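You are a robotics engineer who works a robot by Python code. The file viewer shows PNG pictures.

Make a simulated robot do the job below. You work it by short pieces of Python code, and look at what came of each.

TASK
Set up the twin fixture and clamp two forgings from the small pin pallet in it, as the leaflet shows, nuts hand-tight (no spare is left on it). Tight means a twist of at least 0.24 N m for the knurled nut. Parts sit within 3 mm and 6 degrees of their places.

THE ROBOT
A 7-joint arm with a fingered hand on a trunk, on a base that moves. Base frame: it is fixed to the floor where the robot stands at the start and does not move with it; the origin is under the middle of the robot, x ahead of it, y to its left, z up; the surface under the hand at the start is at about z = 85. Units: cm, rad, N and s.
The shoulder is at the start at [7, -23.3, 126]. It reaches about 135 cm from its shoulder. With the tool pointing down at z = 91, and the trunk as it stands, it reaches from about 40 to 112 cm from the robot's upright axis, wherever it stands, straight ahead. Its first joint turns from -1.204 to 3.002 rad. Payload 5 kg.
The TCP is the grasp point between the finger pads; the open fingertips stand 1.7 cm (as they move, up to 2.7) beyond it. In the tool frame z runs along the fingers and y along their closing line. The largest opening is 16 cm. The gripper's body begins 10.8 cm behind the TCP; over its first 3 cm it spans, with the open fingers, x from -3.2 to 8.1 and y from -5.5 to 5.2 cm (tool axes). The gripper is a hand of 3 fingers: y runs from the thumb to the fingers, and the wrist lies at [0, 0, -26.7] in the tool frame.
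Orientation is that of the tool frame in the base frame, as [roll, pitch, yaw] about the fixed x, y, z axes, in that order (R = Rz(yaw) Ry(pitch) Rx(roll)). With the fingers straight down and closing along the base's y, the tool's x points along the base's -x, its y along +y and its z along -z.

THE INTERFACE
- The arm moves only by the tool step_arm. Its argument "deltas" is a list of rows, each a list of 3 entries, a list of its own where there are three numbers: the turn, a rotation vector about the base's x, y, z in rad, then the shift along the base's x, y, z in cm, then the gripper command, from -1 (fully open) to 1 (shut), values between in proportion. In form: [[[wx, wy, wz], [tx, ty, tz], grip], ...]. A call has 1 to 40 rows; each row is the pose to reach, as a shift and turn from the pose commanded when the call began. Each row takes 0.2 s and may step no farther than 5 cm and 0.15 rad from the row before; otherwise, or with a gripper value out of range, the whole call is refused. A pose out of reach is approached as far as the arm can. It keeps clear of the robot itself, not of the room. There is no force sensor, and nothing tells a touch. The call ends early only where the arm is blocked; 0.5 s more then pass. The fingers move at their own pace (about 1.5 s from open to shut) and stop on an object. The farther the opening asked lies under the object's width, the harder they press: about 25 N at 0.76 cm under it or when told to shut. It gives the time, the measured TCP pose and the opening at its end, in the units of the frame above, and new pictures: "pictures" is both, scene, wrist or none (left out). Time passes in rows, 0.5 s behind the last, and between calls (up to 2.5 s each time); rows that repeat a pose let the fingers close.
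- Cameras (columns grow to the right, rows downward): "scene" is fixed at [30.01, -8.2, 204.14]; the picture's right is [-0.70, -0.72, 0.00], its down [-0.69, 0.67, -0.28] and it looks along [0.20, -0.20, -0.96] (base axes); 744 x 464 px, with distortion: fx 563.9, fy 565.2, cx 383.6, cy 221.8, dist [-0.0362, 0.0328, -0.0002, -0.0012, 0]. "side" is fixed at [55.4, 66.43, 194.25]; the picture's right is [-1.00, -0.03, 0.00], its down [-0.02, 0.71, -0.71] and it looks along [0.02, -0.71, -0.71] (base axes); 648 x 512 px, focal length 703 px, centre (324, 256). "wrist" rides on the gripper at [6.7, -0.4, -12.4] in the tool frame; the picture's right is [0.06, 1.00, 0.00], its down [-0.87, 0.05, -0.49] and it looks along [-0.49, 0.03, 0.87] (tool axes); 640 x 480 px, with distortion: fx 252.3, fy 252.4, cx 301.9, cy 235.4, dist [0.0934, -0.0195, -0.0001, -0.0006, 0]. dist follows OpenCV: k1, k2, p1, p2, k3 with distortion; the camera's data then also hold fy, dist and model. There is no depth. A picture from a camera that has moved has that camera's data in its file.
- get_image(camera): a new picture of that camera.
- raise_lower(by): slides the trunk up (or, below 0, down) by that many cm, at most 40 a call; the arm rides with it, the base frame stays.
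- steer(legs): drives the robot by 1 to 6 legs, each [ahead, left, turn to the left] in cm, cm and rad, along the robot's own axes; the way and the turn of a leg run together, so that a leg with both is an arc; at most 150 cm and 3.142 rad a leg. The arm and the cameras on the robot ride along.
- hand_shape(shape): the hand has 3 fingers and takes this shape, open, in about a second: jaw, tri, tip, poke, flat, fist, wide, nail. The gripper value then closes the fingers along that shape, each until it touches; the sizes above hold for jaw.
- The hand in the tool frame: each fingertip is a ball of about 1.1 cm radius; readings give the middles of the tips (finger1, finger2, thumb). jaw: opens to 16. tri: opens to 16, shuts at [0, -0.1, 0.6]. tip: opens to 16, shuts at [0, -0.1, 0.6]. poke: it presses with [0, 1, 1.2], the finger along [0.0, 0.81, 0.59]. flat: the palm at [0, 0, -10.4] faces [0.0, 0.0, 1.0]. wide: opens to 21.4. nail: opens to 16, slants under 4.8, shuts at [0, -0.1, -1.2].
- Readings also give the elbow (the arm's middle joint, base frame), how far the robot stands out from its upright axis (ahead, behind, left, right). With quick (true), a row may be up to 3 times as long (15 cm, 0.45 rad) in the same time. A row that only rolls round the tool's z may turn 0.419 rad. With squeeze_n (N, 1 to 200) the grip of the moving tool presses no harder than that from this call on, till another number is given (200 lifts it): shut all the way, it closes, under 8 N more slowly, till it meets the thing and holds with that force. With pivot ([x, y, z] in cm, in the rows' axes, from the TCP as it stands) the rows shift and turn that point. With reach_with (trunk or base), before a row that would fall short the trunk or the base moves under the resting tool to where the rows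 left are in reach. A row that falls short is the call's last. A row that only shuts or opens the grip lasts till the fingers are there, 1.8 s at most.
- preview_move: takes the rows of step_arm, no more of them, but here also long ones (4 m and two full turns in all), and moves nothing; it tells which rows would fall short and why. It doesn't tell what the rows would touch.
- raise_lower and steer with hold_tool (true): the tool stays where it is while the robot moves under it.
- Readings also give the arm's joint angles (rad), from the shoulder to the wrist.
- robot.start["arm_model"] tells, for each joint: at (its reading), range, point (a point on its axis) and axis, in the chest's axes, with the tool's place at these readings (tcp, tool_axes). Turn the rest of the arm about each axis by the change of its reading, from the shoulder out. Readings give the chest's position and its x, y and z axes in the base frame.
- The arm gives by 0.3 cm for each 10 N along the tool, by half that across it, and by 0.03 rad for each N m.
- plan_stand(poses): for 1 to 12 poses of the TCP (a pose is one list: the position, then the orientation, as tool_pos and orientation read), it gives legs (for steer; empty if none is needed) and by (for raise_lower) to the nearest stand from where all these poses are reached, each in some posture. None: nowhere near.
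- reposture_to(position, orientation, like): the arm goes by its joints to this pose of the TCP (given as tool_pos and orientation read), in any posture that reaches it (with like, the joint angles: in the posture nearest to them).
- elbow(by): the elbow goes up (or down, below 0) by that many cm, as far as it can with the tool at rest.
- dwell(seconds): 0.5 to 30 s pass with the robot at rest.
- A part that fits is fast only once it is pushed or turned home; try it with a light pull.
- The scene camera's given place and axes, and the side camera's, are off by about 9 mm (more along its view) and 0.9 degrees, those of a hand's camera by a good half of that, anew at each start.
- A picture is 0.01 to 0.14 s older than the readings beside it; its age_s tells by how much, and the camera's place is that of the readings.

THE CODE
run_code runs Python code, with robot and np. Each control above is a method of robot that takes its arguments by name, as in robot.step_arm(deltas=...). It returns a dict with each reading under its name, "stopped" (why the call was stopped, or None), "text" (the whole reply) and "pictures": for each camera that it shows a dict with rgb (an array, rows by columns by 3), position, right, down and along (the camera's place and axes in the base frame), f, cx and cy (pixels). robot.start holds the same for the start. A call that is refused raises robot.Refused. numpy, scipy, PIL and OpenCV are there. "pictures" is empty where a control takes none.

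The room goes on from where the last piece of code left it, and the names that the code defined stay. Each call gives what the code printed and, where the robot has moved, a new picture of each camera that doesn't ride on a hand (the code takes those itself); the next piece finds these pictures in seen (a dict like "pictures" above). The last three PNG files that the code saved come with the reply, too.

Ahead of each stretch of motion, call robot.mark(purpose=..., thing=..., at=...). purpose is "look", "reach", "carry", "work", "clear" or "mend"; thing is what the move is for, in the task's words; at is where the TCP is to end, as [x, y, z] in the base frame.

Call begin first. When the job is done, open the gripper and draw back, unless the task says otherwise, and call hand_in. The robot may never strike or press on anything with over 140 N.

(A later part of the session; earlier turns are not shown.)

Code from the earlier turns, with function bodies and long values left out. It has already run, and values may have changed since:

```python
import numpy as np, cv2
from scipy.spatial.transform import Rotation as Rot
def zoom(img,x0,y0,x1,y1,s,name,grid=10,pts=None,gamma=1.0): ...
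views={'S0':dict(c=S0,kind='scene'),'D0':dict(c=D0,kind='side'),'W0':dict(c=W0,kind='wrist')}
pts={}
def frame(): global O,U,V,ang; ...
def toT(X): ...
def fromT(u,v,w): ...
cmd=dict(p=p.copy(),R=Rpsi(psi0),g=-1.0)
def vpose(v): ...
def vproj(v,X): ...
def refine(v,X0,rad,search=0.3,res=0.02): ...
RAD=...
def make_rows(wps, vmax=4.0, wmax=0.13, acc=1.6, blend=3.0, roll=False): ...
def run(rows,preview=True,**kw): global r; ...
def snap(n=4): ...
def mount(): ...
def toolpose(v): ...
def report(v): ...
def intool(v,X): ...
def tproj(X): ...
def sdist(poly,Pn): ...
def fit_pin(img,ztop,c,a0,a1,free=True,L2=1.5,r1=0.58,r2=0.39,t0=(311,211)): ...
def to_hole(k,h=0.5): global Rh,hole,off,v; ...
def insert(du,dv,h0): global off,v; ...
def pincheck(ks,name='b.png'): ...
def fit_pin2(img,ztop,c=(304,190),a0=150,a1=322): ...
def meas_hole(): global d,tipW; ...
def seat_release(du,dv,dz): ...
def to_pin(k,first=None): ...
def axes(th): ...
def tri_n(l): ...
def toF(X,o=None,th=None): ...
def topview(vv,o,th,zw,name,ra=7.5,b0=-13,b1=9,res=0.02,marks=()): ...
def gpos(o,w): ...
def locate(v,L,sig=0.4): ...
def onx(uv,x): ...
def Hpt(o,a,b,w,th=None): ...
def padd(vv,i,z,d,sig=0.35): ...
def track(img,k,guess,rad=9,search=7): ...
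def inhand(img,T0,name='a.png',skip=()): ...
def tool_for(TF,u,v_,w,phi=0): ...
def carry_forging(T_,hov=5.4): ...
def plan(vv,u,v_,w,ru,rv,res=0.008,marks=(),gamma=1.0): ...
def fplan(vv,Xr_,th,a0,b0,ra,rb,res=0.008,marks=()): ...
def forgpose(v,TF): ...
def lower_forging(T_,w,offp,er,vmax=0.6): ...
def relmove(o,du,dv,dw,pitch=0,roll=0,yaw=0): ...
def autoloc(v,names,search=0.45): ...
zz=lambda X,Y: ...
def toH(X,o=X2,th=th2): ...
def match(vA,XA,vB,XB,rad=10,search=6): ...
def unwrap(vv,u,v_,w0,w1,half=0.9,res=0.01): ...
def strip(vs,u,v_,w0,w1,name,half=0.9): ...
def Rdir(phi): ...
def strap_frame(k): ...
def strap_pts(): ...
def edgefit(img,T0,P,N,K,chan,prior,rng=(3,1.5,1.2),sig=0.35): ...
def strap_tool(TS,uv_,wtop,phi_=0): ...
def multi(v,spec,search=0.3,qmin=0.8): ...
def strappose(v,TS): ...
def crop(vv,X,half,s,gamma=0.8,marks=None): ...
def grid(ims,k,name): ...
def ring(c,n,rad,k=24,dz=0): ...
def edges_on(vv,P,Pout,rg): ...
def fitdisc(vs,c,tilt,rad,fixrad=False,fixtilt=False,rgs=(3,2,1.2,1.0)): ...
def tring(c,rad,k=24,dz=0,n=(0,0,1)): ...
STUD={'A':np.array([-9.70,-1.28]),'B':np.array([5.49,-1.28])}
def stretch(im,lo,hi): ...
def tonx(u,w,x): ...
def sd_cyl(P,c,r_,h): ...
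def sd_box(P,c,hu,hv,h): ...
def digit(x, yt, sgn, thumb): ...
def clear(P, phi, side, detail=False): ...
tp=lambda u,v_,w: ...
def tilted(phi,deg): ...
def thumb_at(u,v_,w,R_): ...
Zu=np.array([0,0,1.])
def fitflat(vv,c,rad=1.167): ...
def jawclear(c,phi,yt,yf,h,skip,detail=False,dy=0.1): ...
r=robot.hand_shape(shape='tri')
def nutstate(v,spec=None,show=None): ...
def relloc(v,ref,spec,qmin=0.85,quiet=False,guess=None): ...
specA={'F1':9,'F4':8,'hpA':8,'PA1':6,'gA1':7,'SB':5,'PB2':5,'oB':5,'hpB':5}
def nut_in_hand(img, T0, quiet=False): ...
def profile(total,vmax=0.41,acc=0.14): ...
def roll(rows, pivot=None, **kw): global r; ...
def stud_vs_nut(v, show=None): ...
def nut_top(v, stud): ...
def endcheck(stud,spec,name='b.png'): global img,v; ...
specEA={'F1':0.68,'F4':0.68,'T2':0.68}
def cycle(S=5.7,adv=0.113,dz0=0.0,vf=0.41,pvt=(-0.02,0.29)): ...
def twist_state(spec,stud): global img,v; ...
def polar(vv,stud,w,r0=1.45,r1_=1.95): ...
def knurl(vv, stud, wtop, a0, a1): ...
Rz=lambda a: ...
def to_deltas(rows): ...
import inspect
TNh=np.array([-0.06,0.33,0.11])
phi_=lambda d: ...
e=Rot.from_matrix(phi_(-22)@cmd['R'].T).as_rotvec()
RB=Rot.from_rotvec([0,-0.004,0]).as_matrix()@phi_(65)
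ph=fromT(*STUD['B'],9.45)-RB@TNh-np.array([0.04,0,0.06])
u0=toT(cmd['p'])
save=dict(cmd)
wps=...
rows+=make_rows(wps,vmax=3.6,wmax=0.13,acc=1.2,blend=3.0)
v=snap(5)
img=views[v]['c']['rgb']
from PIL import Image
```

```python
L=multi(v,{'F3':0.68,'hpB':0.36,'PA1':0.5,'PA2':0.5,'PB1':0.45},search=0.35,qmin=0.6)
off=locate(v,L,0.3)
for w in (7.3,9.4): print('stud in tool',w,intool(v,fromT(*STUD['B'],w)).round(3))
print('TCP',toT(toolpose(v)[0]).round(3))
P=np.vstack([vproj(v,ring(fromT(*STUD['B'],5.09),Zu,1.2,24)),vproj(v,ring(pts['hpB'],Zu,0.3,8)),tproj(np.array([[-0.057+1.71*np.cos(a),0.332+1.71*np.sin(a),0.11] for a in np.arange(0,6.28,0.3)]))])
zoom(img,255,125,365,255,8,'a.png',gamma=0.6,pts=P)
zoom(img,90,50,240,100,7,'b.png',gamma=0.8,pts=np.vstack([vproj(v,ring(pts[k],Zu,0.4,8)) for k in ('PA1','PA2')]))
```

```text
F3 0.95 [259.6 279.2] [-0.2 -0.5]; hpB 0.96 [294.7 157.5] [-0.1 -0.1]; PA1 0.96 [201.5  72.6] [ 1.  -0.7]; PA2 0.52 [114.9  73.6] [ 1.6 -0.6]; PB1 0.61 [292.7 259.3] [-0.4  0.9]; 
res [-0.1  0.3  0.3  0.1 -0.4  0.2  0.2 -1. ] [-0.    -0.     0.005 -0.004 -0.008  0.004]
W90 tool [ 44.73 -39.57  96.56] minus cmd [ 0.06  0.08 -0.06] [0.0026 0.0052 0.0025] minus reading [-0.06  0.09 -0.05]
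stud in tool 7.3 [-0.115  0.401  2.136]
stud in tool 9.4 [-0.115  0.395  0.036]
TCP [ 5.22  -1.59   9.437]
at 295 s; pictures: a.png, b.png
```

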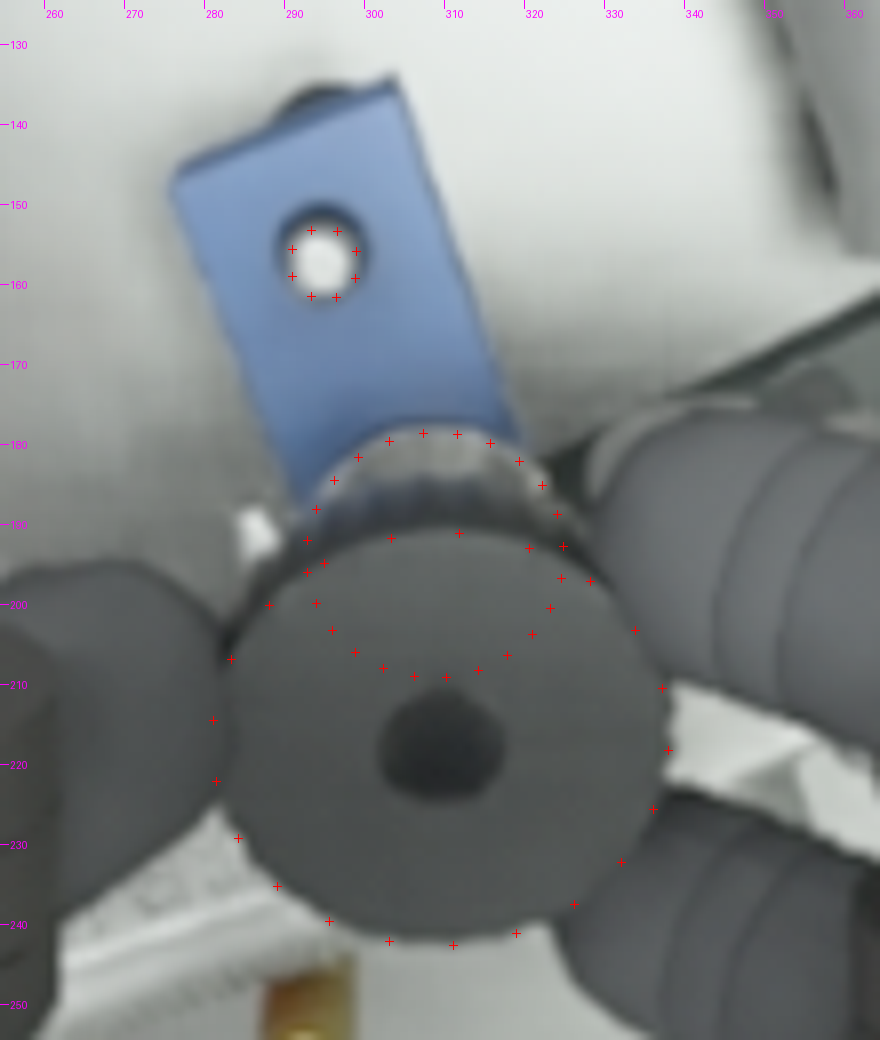

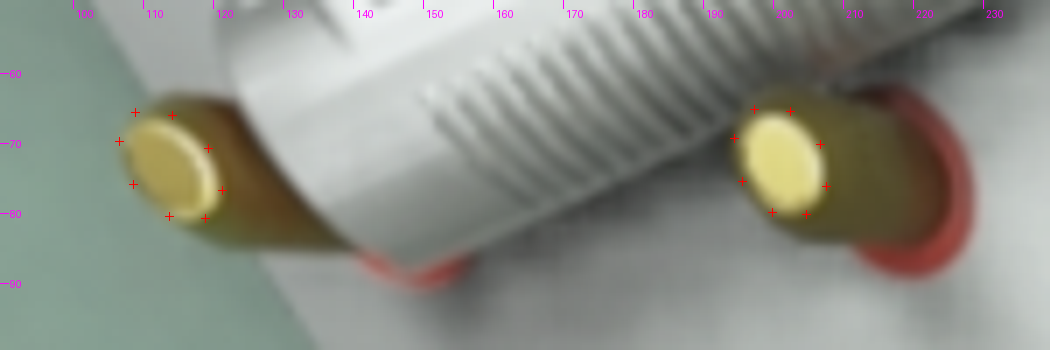

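```python
R=cmd['R']; p1=cmd['p']+R@np.array([-0.05,0.045,0]); 
pe=p1-np.array([0,0,1.15])
robot.mark(purpose='carry',thing='second knurled nut',at=[float(x) for x in pe])
rows=[(p1-np.array([0,0,z]),R,1.0) for z in (0.02,0.1,0.25,0.42,0.6,0.8,1.0,1.15)]
run(rows)
v=snap(5); img=views[v]['c']['rgb']
specB={'F3':0.68,'hpB':0.36,'PA1':0.5}
L=multi(v,specB,search=0.35,qmin=0.8); off=locate(v,L,0.3)
T=nut_in_hand(img,np.array([-0.04,0.29,0.11])); print('nut',T.round(3),'stud in tool',intool(v,fromT(*STUD['B'],8.2)).round(3),'TCP',toT(toolpose(v)[0]).round(3))
zoom(img,255,135,365,255,8,'a.png',gamma=0.6,pts=tproj(np.array([[T[0]+1.71*np.cos(a),T[1]+1.71*np.sin(a),0.11] for a in np.arange(0,6.28,0.3)])))
```

```text
t 297.1 stopped None pos [44.69, -39.72, 95.38] err [ 0.05 -0.   -0.09] [ 0.001  0.004 -0.002] w 2.81 tips [[1.5, 2.33, 0.64], [-1.46, 2.25, 0.43], [0.01, -2.3, 0.38]] q [1.66, 1.19, -2.145, 2.075, -1.121, -0.206, -2.775]
F3 0.88 [258.1 284.6] [ 1.4 -0.7]; hpB 0.95 [294.  159.2] [ 1.8 -0.8]; PA1 0.96 [194.2  69.1] [ 2.8 -1. ]; 
res [-0.1 -0.   0.2 -0.1 -0.2  0.1] [ 0.     0.002  0.002 -0.076  0.06   0.049]
W91 tool [ 44.63 -39.65  95.53] minus cmd [-0.02  0.06  0.06] [0.0018 0.0054 0.0003] minus reading [-0.06  0.07  0.15]
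nut [-0.05   0.328  0.11 ] stud in tool [0.014 0.369 0.204] TCP [ 5.347 -1.62   8.405]
at 297 s; pictures: scene, side, a.png
```

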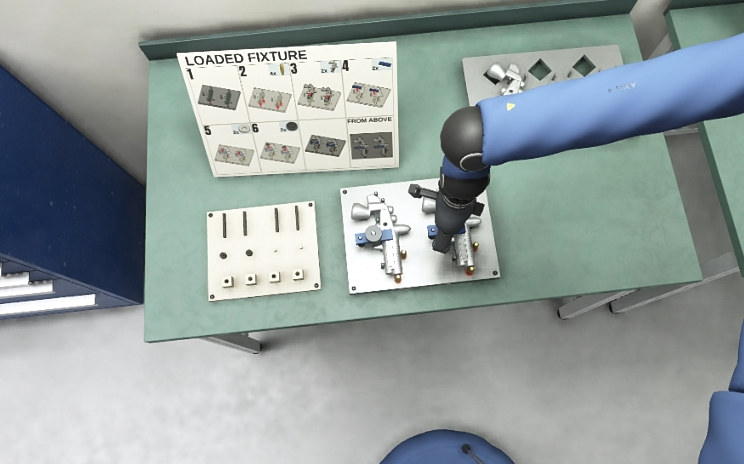

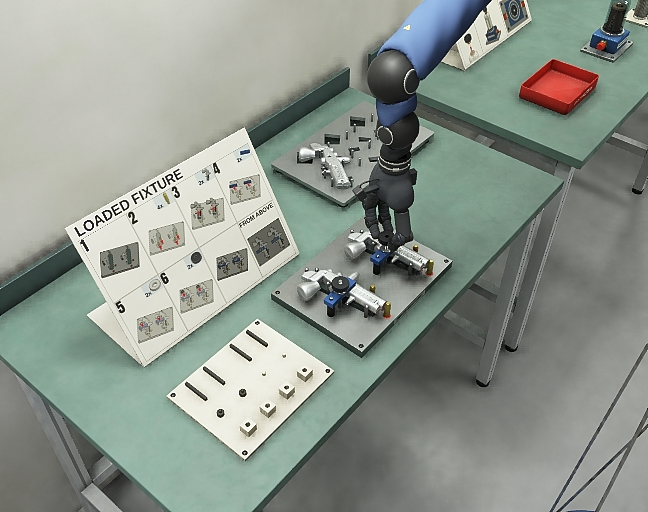

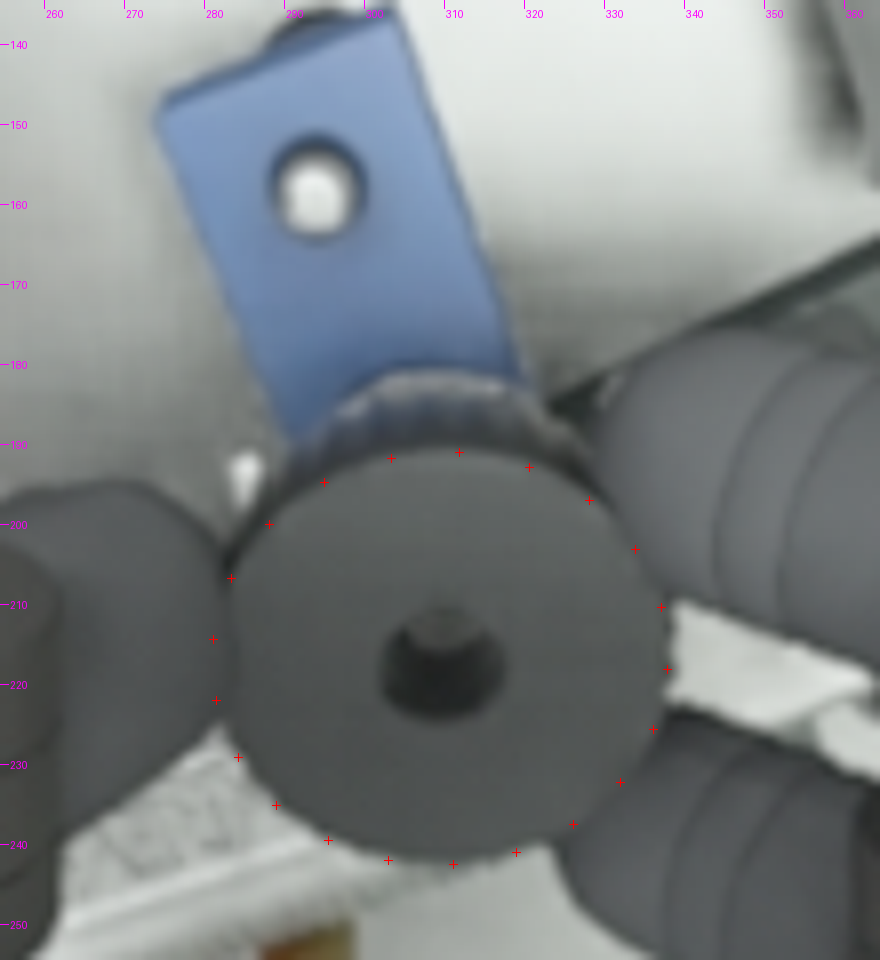

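```python
for k in ['W73','W74','W75','W76','W77','W78','W79','W80','W81','W82','W83','W85','W86','W87','W90','W91']:
    c=views[k]['c']; print(k,'cmd',toT(c['cmd']['p']).round(2),'read',toT(np.array(c['r']['tool_pos'])).round(2),'cam',toT(toolpose(k)[0]).round(2),'w',c['r']['gripper_width'],'q7',c['r']['joint angles'][6],'t',c['r']['clock'])
ims=[]
for k in ['W74','W75','W76','W77','W91']:
    im=views[k]['c']['rgb'][165:265,265:355]; ims.append(cv2.resize((255*(im/255.)**0.6).astype(np.uint8),None,fx=4,fy=4,interpolation=cv2.INTER_CUBIC))
Image.fromarray(np.hstack(ims)).save('a.png')
```

```text
W73 cmd [-9.76 -1.57  8.66] read [-9.84 -1.37  8.64] cam [-9.82 -1.51  8.69] w 3.08 q7 -2.815 t 219.4
W74 cmd [-9.73 -1.63  8.26] read [-9.78 -1.6   8.33] cam [-9.78 -1.56  8.31] w 3.08 q7 -2.817 t 220.4
W75 cmd [-9.73 -1.63  7.93] read [-9.66 -1.4   8.03] cam [-9.74 -1.59  7.99] w 3.03 q7 -2.819 t 221.3
W76 cmd [-9.73 -1.63  7.6 ] read [-9.71 -1.54  7.54] cam [-9.79 -1.57  7.58] w 2.94 q7 -2.82 t 222.3
W77 cmd [-9.73 -1.63  7.27] read [-9.88 -1.49  7.47] cam [-9.79 -1.57  7.52] w 2.95 q7 -2.82 t 223.2
W78 cmd [-9.55 -1.64  7.27] read [-9.66 -1.42  7.4 ] cam [-9.63 -1.53  7.36] w 2.95 q7 2.773 t 227.7
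W79 cmd [-9.55 -1.64  7.27] read [-9.66 -1.42  7.4 ] cam [-9.62 -1.61  7.45] w 2.95 q7 2.773 t 227.7
W80 cmd [-9.55 -1.64  7.2 ] read [-9.48 -1.59  7.16] cam [-9.57 -1.62  7.23] w 2.62 q7 2.759 t 237.1
W81 cmd [-9.55 -1.64  7.14] read [-9.59 -1.67  7.08] cam [-9.58 -1.59  7.16] w 2.62 q7 2.765 t 246.9
W82 cmd [-9.55 -1.64  7.03] read [-9.58 -1.6   6.97] cam [-9.54 -1.62  7.05] w 2.63 q7 2.763 t 256.7
W83 cmd [-9.55 -1.64  6.92] read [-10.33  -2.13   6.91] cam [-10.37  -2.15   6.94] w 2.32 q7 2.752 t 266.4
W85 cmd [-9.55 -1.64  9.4 ] read [-9.62 -1.54  9.41] cam [-9.53 -1.6   9.49] w 4.12 q7 2.784 t 278.0
W86 cmd [-9.5  -1.55  6.88] read [-9.54 -1.57  6.83] cam [-9.54 -1.53  6.92] w 2.63 q7 2.461 t 280.9
W87 cmd [-9.53 -1.58  6.88] read [-9.53 -1.61  6.85] cam [-9.6  -1.65  6.87] w 2.52 q7 2.595 t 282.1
W90 cmd [ 5.32 -1.59  9.5 ] read [ 5.25 -1.49  9.49] cam [ 5.22 -1.59  9.44] w 2.82 q7 -2.768 t 295.3
W91 cmd [ 5.39 -1.57  8.35] read [ 5.36 -1.53  8.26] cam [ 5.35 -1.62  8.41] w 2.81 q7 -2.775 t 297.1
at 297 s; pictures: a.png
```

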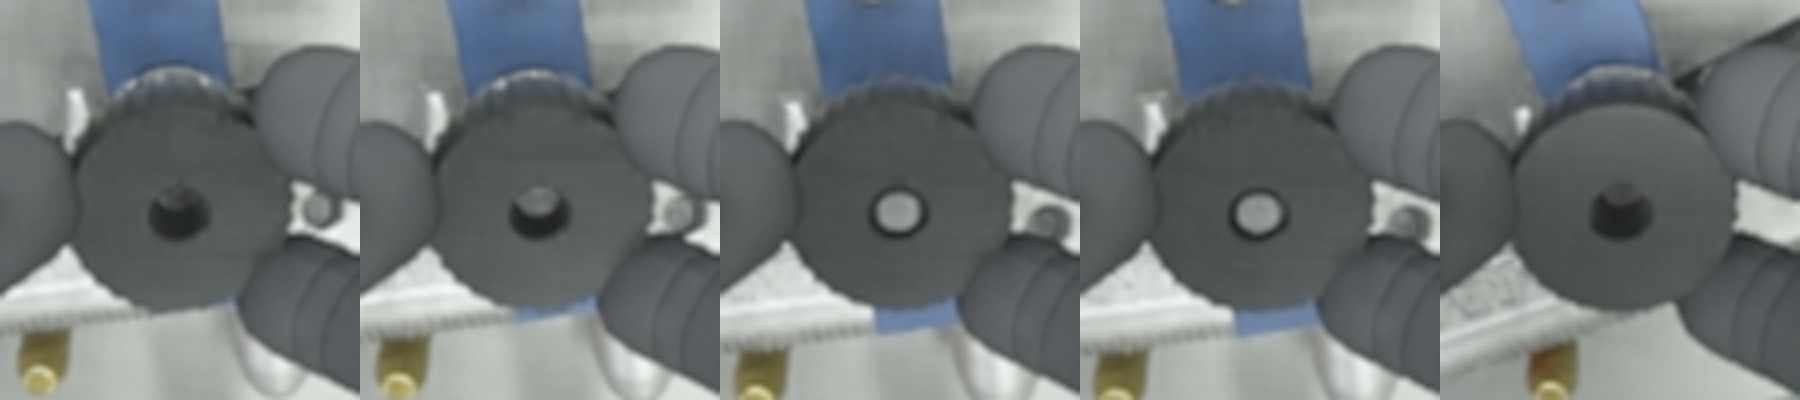

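```python
R=cmd['R']; p1=cmd['p']+R@np.array([0.015,0.015,0]); dz=toT(p1)[2]-7.29
pe=p1-np.array([0,0,dz])
robot.mark(purpose='carry',thing='second knurled nut',at=[float(x) for x in pe])
rows=[(p1-np.array([0,0,dz*f]),R,1.0) for f in (0.15,0.35,0.55,0.72,0.87,1.0)]
run(rows)
w=endcheck(STUD['B'],specB,'a.png')
T=nut_in_hand(img,np.array([-0.04,0.29,0.11])); print('nut',T.round(3))
```

```text
t 298.6 stopped None pos [44.62, -39.74, 94.6] err [-0.05 -0.02  0.19] [-0.001  0.003 -0.002] w 2.81 tips [[1.5, 2.33, 0.64], [-1.46, 2.25, 0.43], [0.01, -2.3, 0.38]] q [1.642, 1.185, -2.147, 2.065, -1.105, -0.216, -2.782]
F3 0.87 [256.3 290.5] [ 1.1 -0.9]; hpB 0.94 [293.1 162.5] [ 1.6 -1.1]; PA1 0.95 [186.8  67.3] [ 2.2 -2. ]; 
res [-0.1  0.   0.2 -0.2 -0.2  0.2] [ 0.001  0.001  0.002 -0.091  0.04   0.016]
W92 tool [ 44.62 -39.7   94.56] minus cmd [-0.05  0.03  0.15] [0.0007 0.004  0.0003] minus reading [-0.    0.04 -0.04]
NUT TOP 7.501 TCP w 7.438 stud in tool [ 0.04  0.33 -0.06] stud blob [309.7 239.4]
nut [-0.082  0.336  0.11 ]
at 299 s; pictures: scene, side, a.png
```

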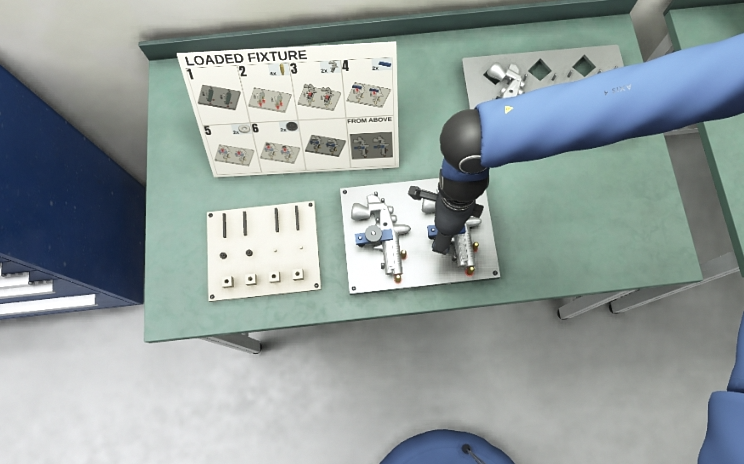

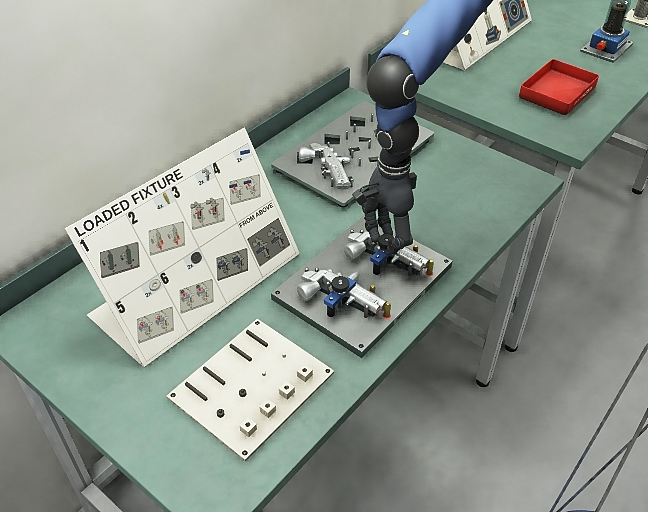

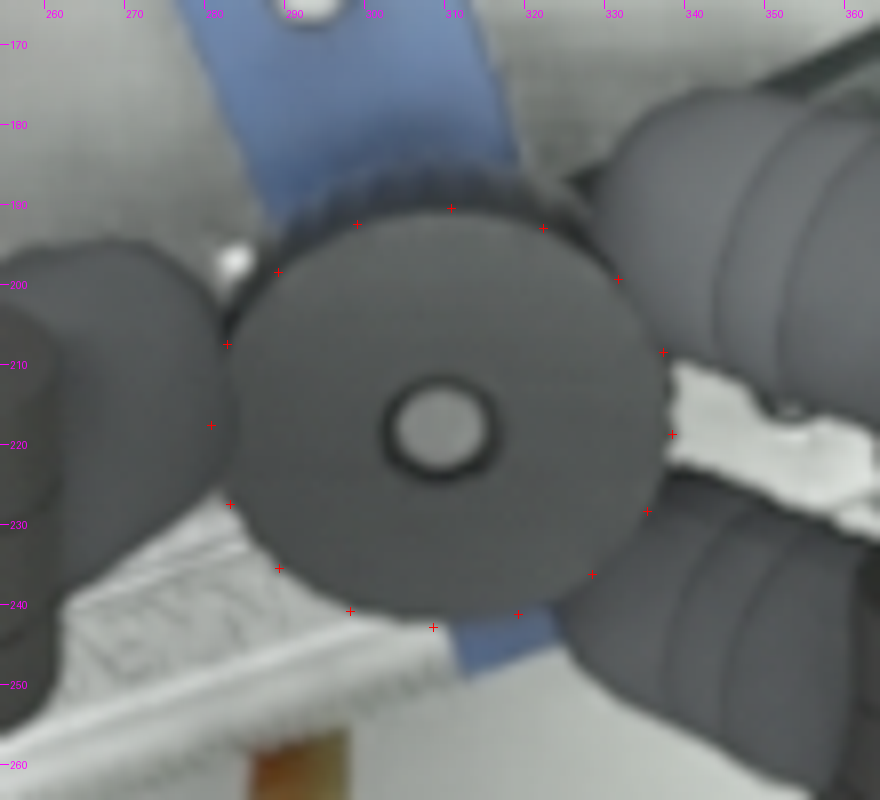

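```python
print(r["joints allow a turn about the tool's z of"])
robot.mark(purpose='work',thing='second knurled nut',at=[float(x) for x in cmd['p']])
roll([(a,0,1.0) for a in profile(5.65,0.3,0.1)],pivot=cmd['R']@np.array([-0.03,0.32,0]))
v=snap(4); img=views[v]['c']['rgb']
Image.fromarray(img).resize((1280,960),Image.LANCZOS).save('a.png')
for k,X in pts.items():
    uv=vproj(v,X)[0]
    if 0<uv[0]<640 and 0<uv[1]<400: print(k,uv.round(0),end='; ')
```

```text
[5.76, -0.175]
t 303.2 stopped None err [-0.   -0.12  0.06] [ 0.002  0.003 -0.001] w 2.74 tips [[1.5, 2.33, 0.64], [-1.52, 2.39, 0.64], [0.01, -2.3, 0.38]] q7 2.831
F2 [390. 291.]; F3 [184. 248.]; HA1 [289.  21.]; HB1 [251. 229.]; HB2 [197. 199.]; T2 [340. 175.]; gA2 [532.   5.]; gB1 [421. 239.]; gB2 [395. 249.]; gB3 [353. 221.]; gB4 [227. 189.]; heelB [320. 162.]; studB [309. 218.]; t1 [473. 360.]; PA1 [286.   4.]; PB1 [243. 250.]; PB2 [179. 217.]; SB [308. 217.]; hpB [320. 162.]; oB [331. 233.];
at 303 s; pictures: scene, side, a.png
```

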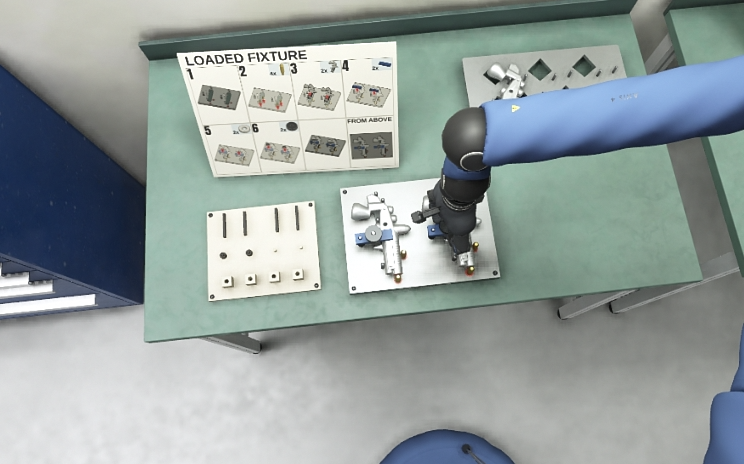

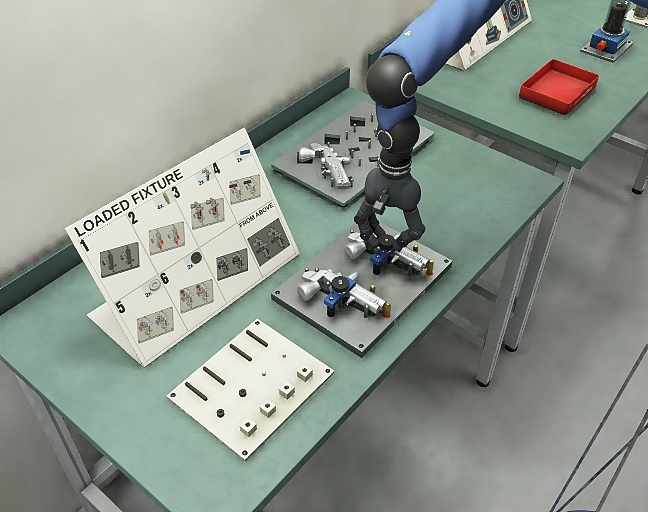

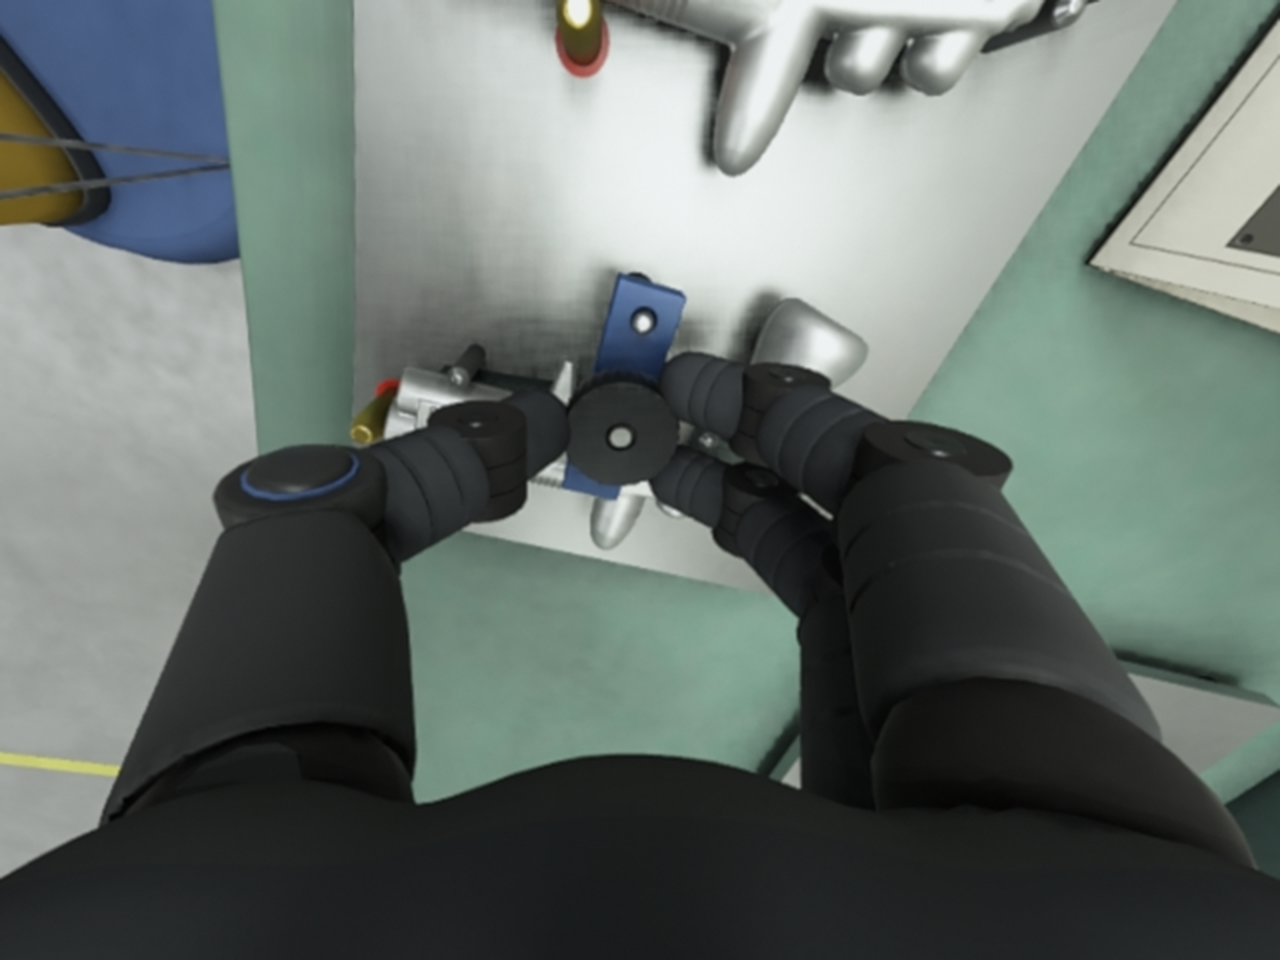

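```python
refB=v
L=multi(v,{'hpB':0.36,'PB2':0.5,'gB3':0.3,'gB4':0.3},search=0.35,qmin=0.6)
off=locate(v,L[:2],0.3)
print('nut top',nut_top(v,STUD['B']),'TCP',toT(toolpose(v)[0]),intool(v,fromT(*STUD['B'],7.35)))
print(nut_in_hand(img,np.array([-0.04,0.29,0.11])))
def blob(v):
    # centre of the stud's bright top and of the nut's outer rim, in px
    img=views[v]['c']['rgb']; im=img.astype(np.float32).mean(2)
    sub=cv2.resize(im[205:235,297:323],None,fx=8,fy=8,interpolation=cv2.INTER_CUBIC); hi=np.percentile(sub,97); lo=np.median(sub); m=np.clip((sub-lo)/(hi-lo)-0.35,0,0.3)
    yy,xx=np.mgrid[:sub.shape[0],:sub.shape[1]]; return np.array([297+((m*xx).sum()/m.sum()+0.5)/8-0.5,205+((m*yy).sum()/m.sum()+0.5)/8-0.5])
ims=[]
for k in ['W77','W79','W80','W81','W82','W86','W87','W92',v]:
    print(k,blob(k).round(2))
    im=views[k]['c']['rgb'][183:250,278:343]; ims.append(cv2.resize((255*(im/255.)**0.6).astype(np.uint8),None,fx=6,fy=6,interpolation=cv2.INTER_CUBIC))
Image.fromarray(np.vstack([np.hstack(ims[i:i+3]) for i in (0,3,6)])).save('a.png')
```

```text
hpB 0.97 [321.2 161.2] [ 1.7 -0.6]; PB2 0.47 [180.  217.3] [1.  0.2]; gB3 0.87 [353.7 220.3] [ 1.1 -0.8]; gB4 0.79 [228.6 188.1] [ 2.  -0.5]; 
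res [-0.1 -0.1  0.1  0.2] [ 0.001  0.001  0.    -0.082  0.022  0.045]
W93 tool [ 44.48 -39.84  94.54] minus cmd [-0.03  0.01  0.13] [-0.001   0.0038  0.0024] minus reading [-0.03  0.13  0.07]
nut top 7.4167333271250175 TCP [ 5.58236397 -1.61791     7.41571358] [0.02370209 0.34946668 0.06590748]
[-0.08736271  0.35151217  0.11      ]
W77 [309.25 217.93]
W79 [309.61 218.9 ]
W80 [310.13 220.02]
W81 [309.83 220.5 ]
W82 [310.33 220.41]
W86 [309.52 223.04]
W87 [310.05 223.21]
W92 [309.69 217.94]
W93 [309.91 218.33]
at 303 s; pictures: a.png
```

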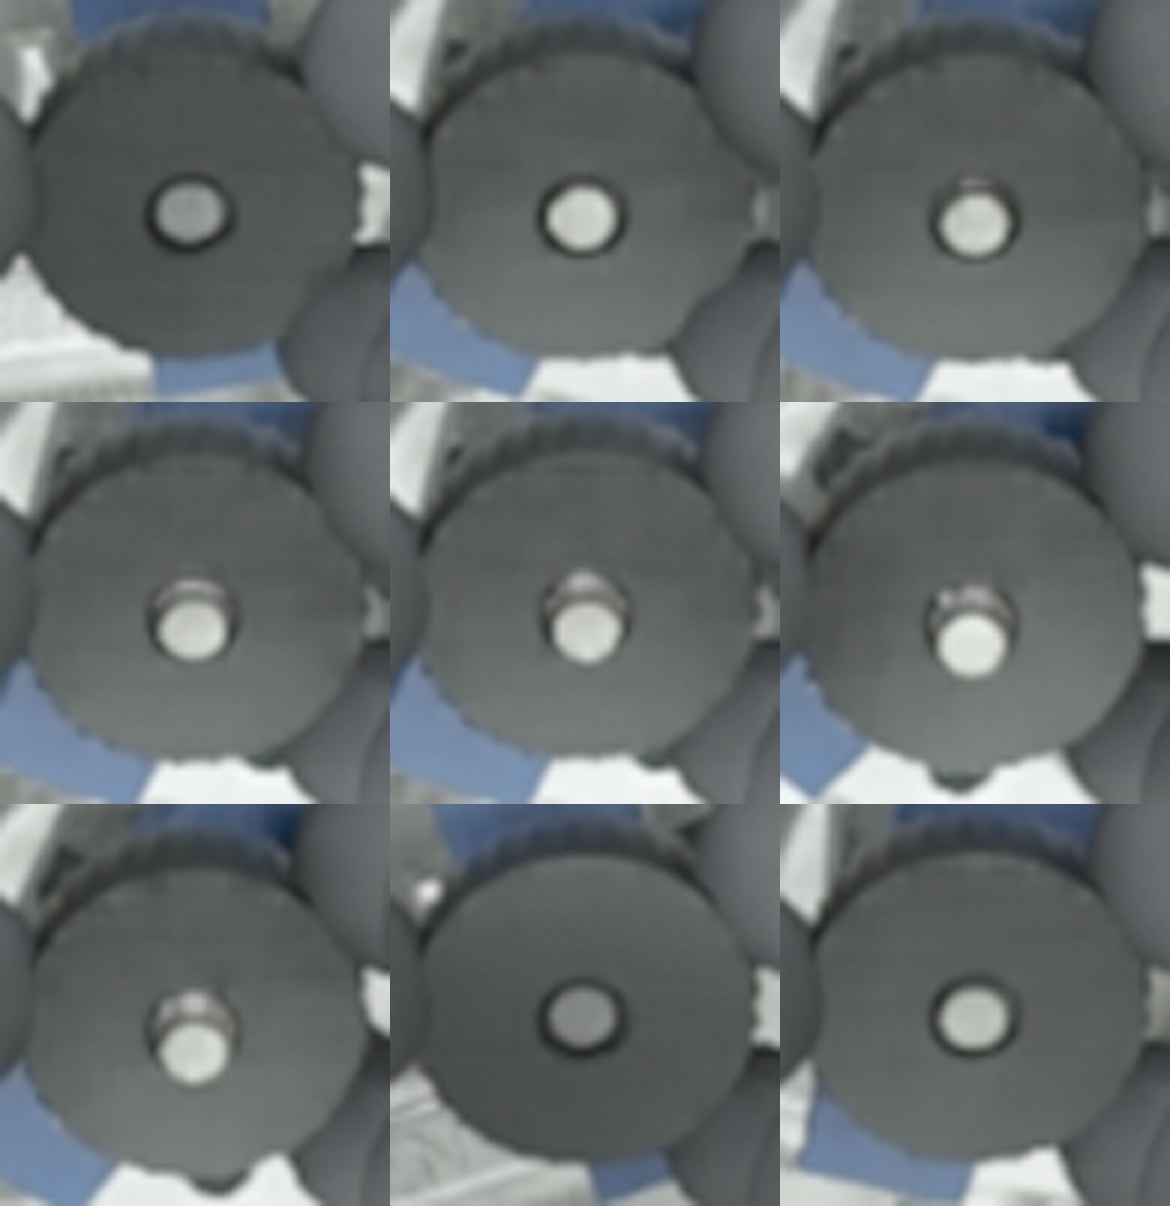

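```python
robot.mark(purpose='work',thing='second knurled nut',at=[float(x) for x in cmd['p']+[0,0,-0.06]])
cycle(S=5.7,adv=0.113,dz0=0.05,pvt=(-0.02,0.33))
def checkB(name='a.png'):
    global v,img
    v=snap(5); img=views[v]['c']['rgb']
    relloc(v,refB,{'hpB':8,'PB2':7,'gB4':7,'HA1':10,'gA2':4},qmin=0.85)
    w=nut_top(v,STUD['B']); print('NUT TOP',round(w,3),'TCP',toT(toolpose(v)[0]).round(3),'stud in tool',intool(v,fromT(*STUD['B'],w)).round(2),'blob',blob(v).round(2))
    ims=[]
    for k in ['W80','W81','W82','W86',v]:
        im=views[k]['c']['rgb'][183:250,278:343]; ims.append(cv2.resize((255*(im/255.)**0.6).astype(np.uint8),None,fx=5,fy=5,interpolation=cv2.INTER_CUBIC))
    Image.fromarray(np.hstack(ims)).save(name); return w
checkB()
```

```text
34 t 312.6 stopped None err [ 0.02 -0.02 -0.09] [-0.     0.004 -0.001] w 2.62 tips [[1.5, 2.33, 0.64], [-1.52, 2.39, 0.64], [0.01, -2.3, 0.38]] q7 2.827
res [-0.2  0.1  0.   0.3  0.1 -0.1  0.1 -0.  -0.  -0.1] [ 0.    -0.001  0.005 -0.084  0.012  0.094]
W94 tool [ 44.47 -39.82  94.41] minus cmd [-0.04  0.03  0.06] [0.0005 0.005  0.0036] minus reading [-0.06  0.05  0.15]
NUT TOP 7.284 TCP [ 5.574 -1.637  7.288] stud in tool [0.01 0.37 0.  ] blob [310.44 219.57]
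at 313 s; pictures: scene, side, a.png
```

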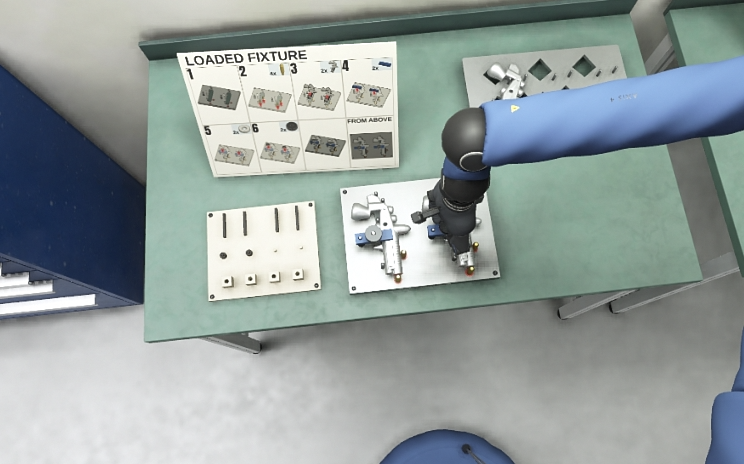

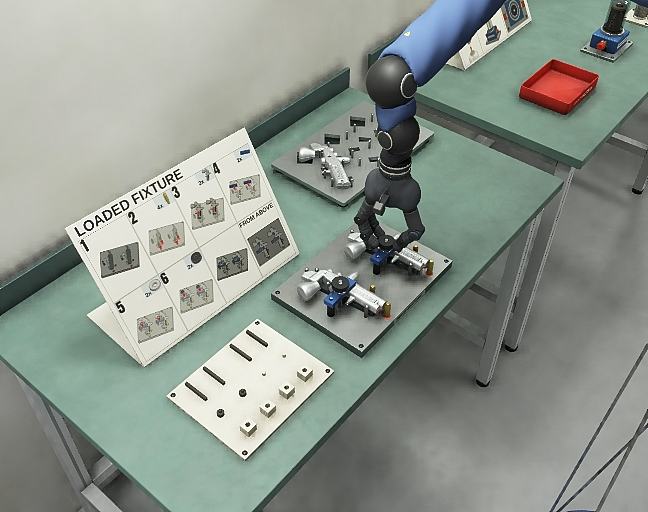

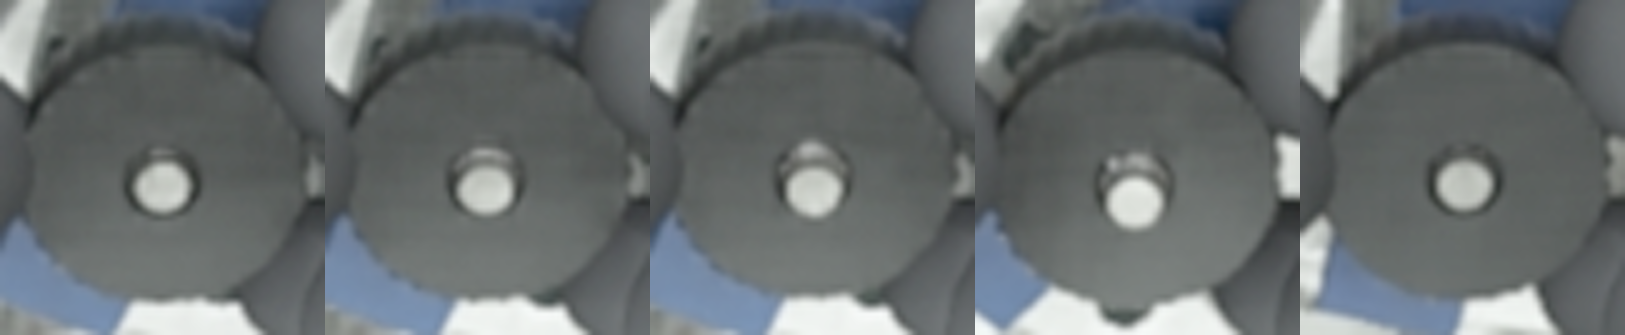

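```python
robot.mark(purpose='work',thing='second knurled nut',at=[float(x) for x in cmd['p']+[0,0,-0.09]])
cycle(S=5.7,adv=0.113,dz0=0.02,pvt=(-0.01,0.34))
checkB()
```

```text
34 t 321.9 stopped None err [-0.05 -0.05 -0.08] [ 0.004  0.001 -0.   ] w 2.74 tips [[1.5, 2.33, 0.64], [-1.53, 2.44, 0.49], [0.01, -2.3, 0.38]] q7 2.833
drop PB2 0.81
res [ 0.   0.1 -0.  -0.2 -0.2  0.2  0.1 -0.1] [ 0.002 -0.001  0.002 -0.113 -0.036  0.053]
W95 tool [ 44.49 -39.77  94.33] minus cmd [-0.02  0.08  0.07] [ 0.0012 -0.0009  0.0024] minus reading [0.03 0.13 0.15]
NUT TOP 7.181 TCP [ 5.523 -1.655  7.207] stud in tool [-0.04  0.37  0.03] blob [310.08 220.28]
at 322 s; pictures: scene, side, a.png
```

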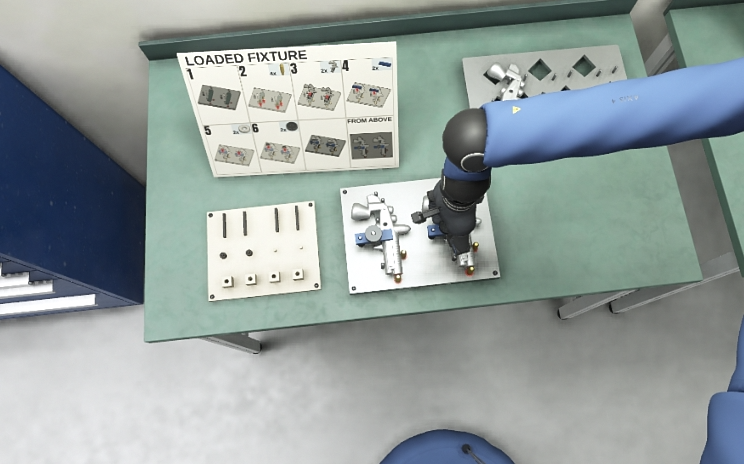

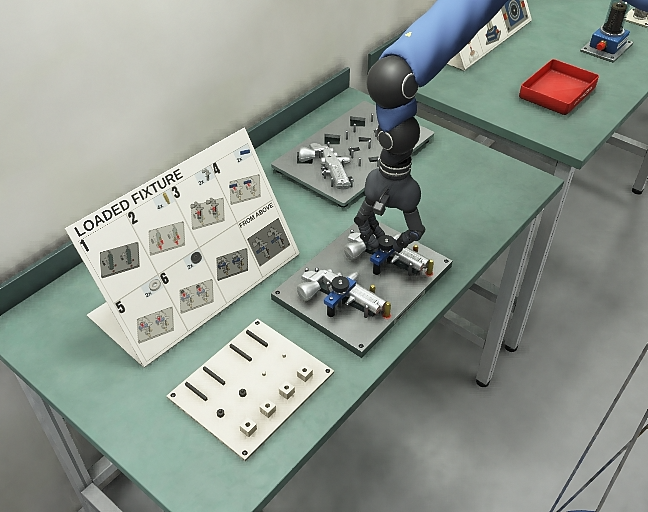

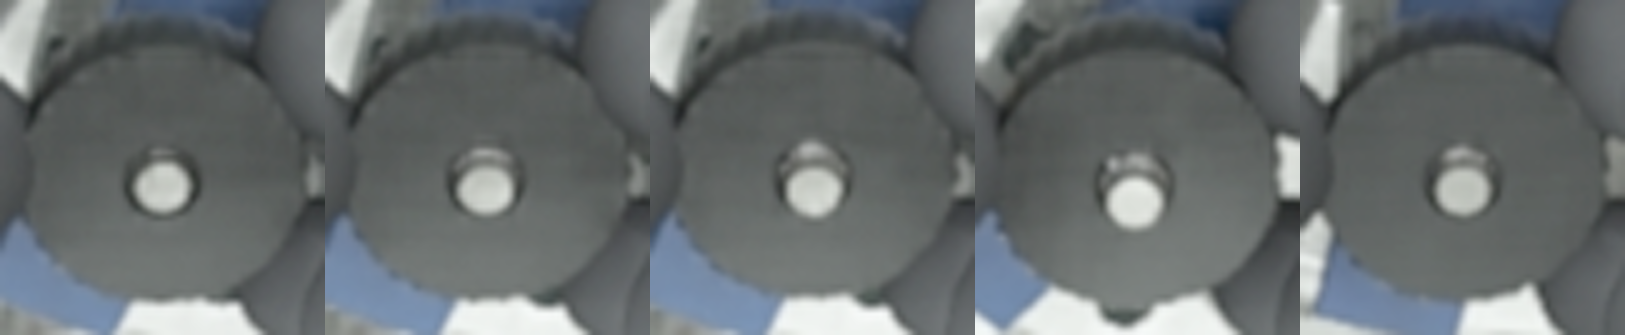

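```python
robot.mark(purpose='work',thing='second knurled nut',at=[float(x) for x in cmd['p']+[0,0,-0.11]])
cycle(S=5.7,adv=0.113,dz0=0.0,pvt=(-0.01,0.34))
checkB()
```

```text
34 t 331.5 stopped None err [0.09 0.02 0.01] [ 0.001 -0.005 -0.004] w 2.58 tips [[1.49, 2.22, 0.54], [-1.52, 2.38, 0.52], [0.01, -2.3, 0.38]] q7 2.829
drop PB2 0.68
res [-0.   0.3  0.1 -0.1 -0.1 -0.  -0.  -0.1] [-0.    -0.001  0.002 -0.08  -0.013  0.09 ]
W96 tool [ 44.54 -39.7   94.23] minus cmd [0.03 0.15 0.09] [-0.0003 -0.0031 -0.0005] minus reading [-0.06  0.13  0.07]
NUT TOP 7.064 TCP [ 5.44  -1.653  7.108] stud in tool [-0.12  0.36  0.05] blob [310.07 222.13]
at 331 s; pictures: scene, side, a.png
```

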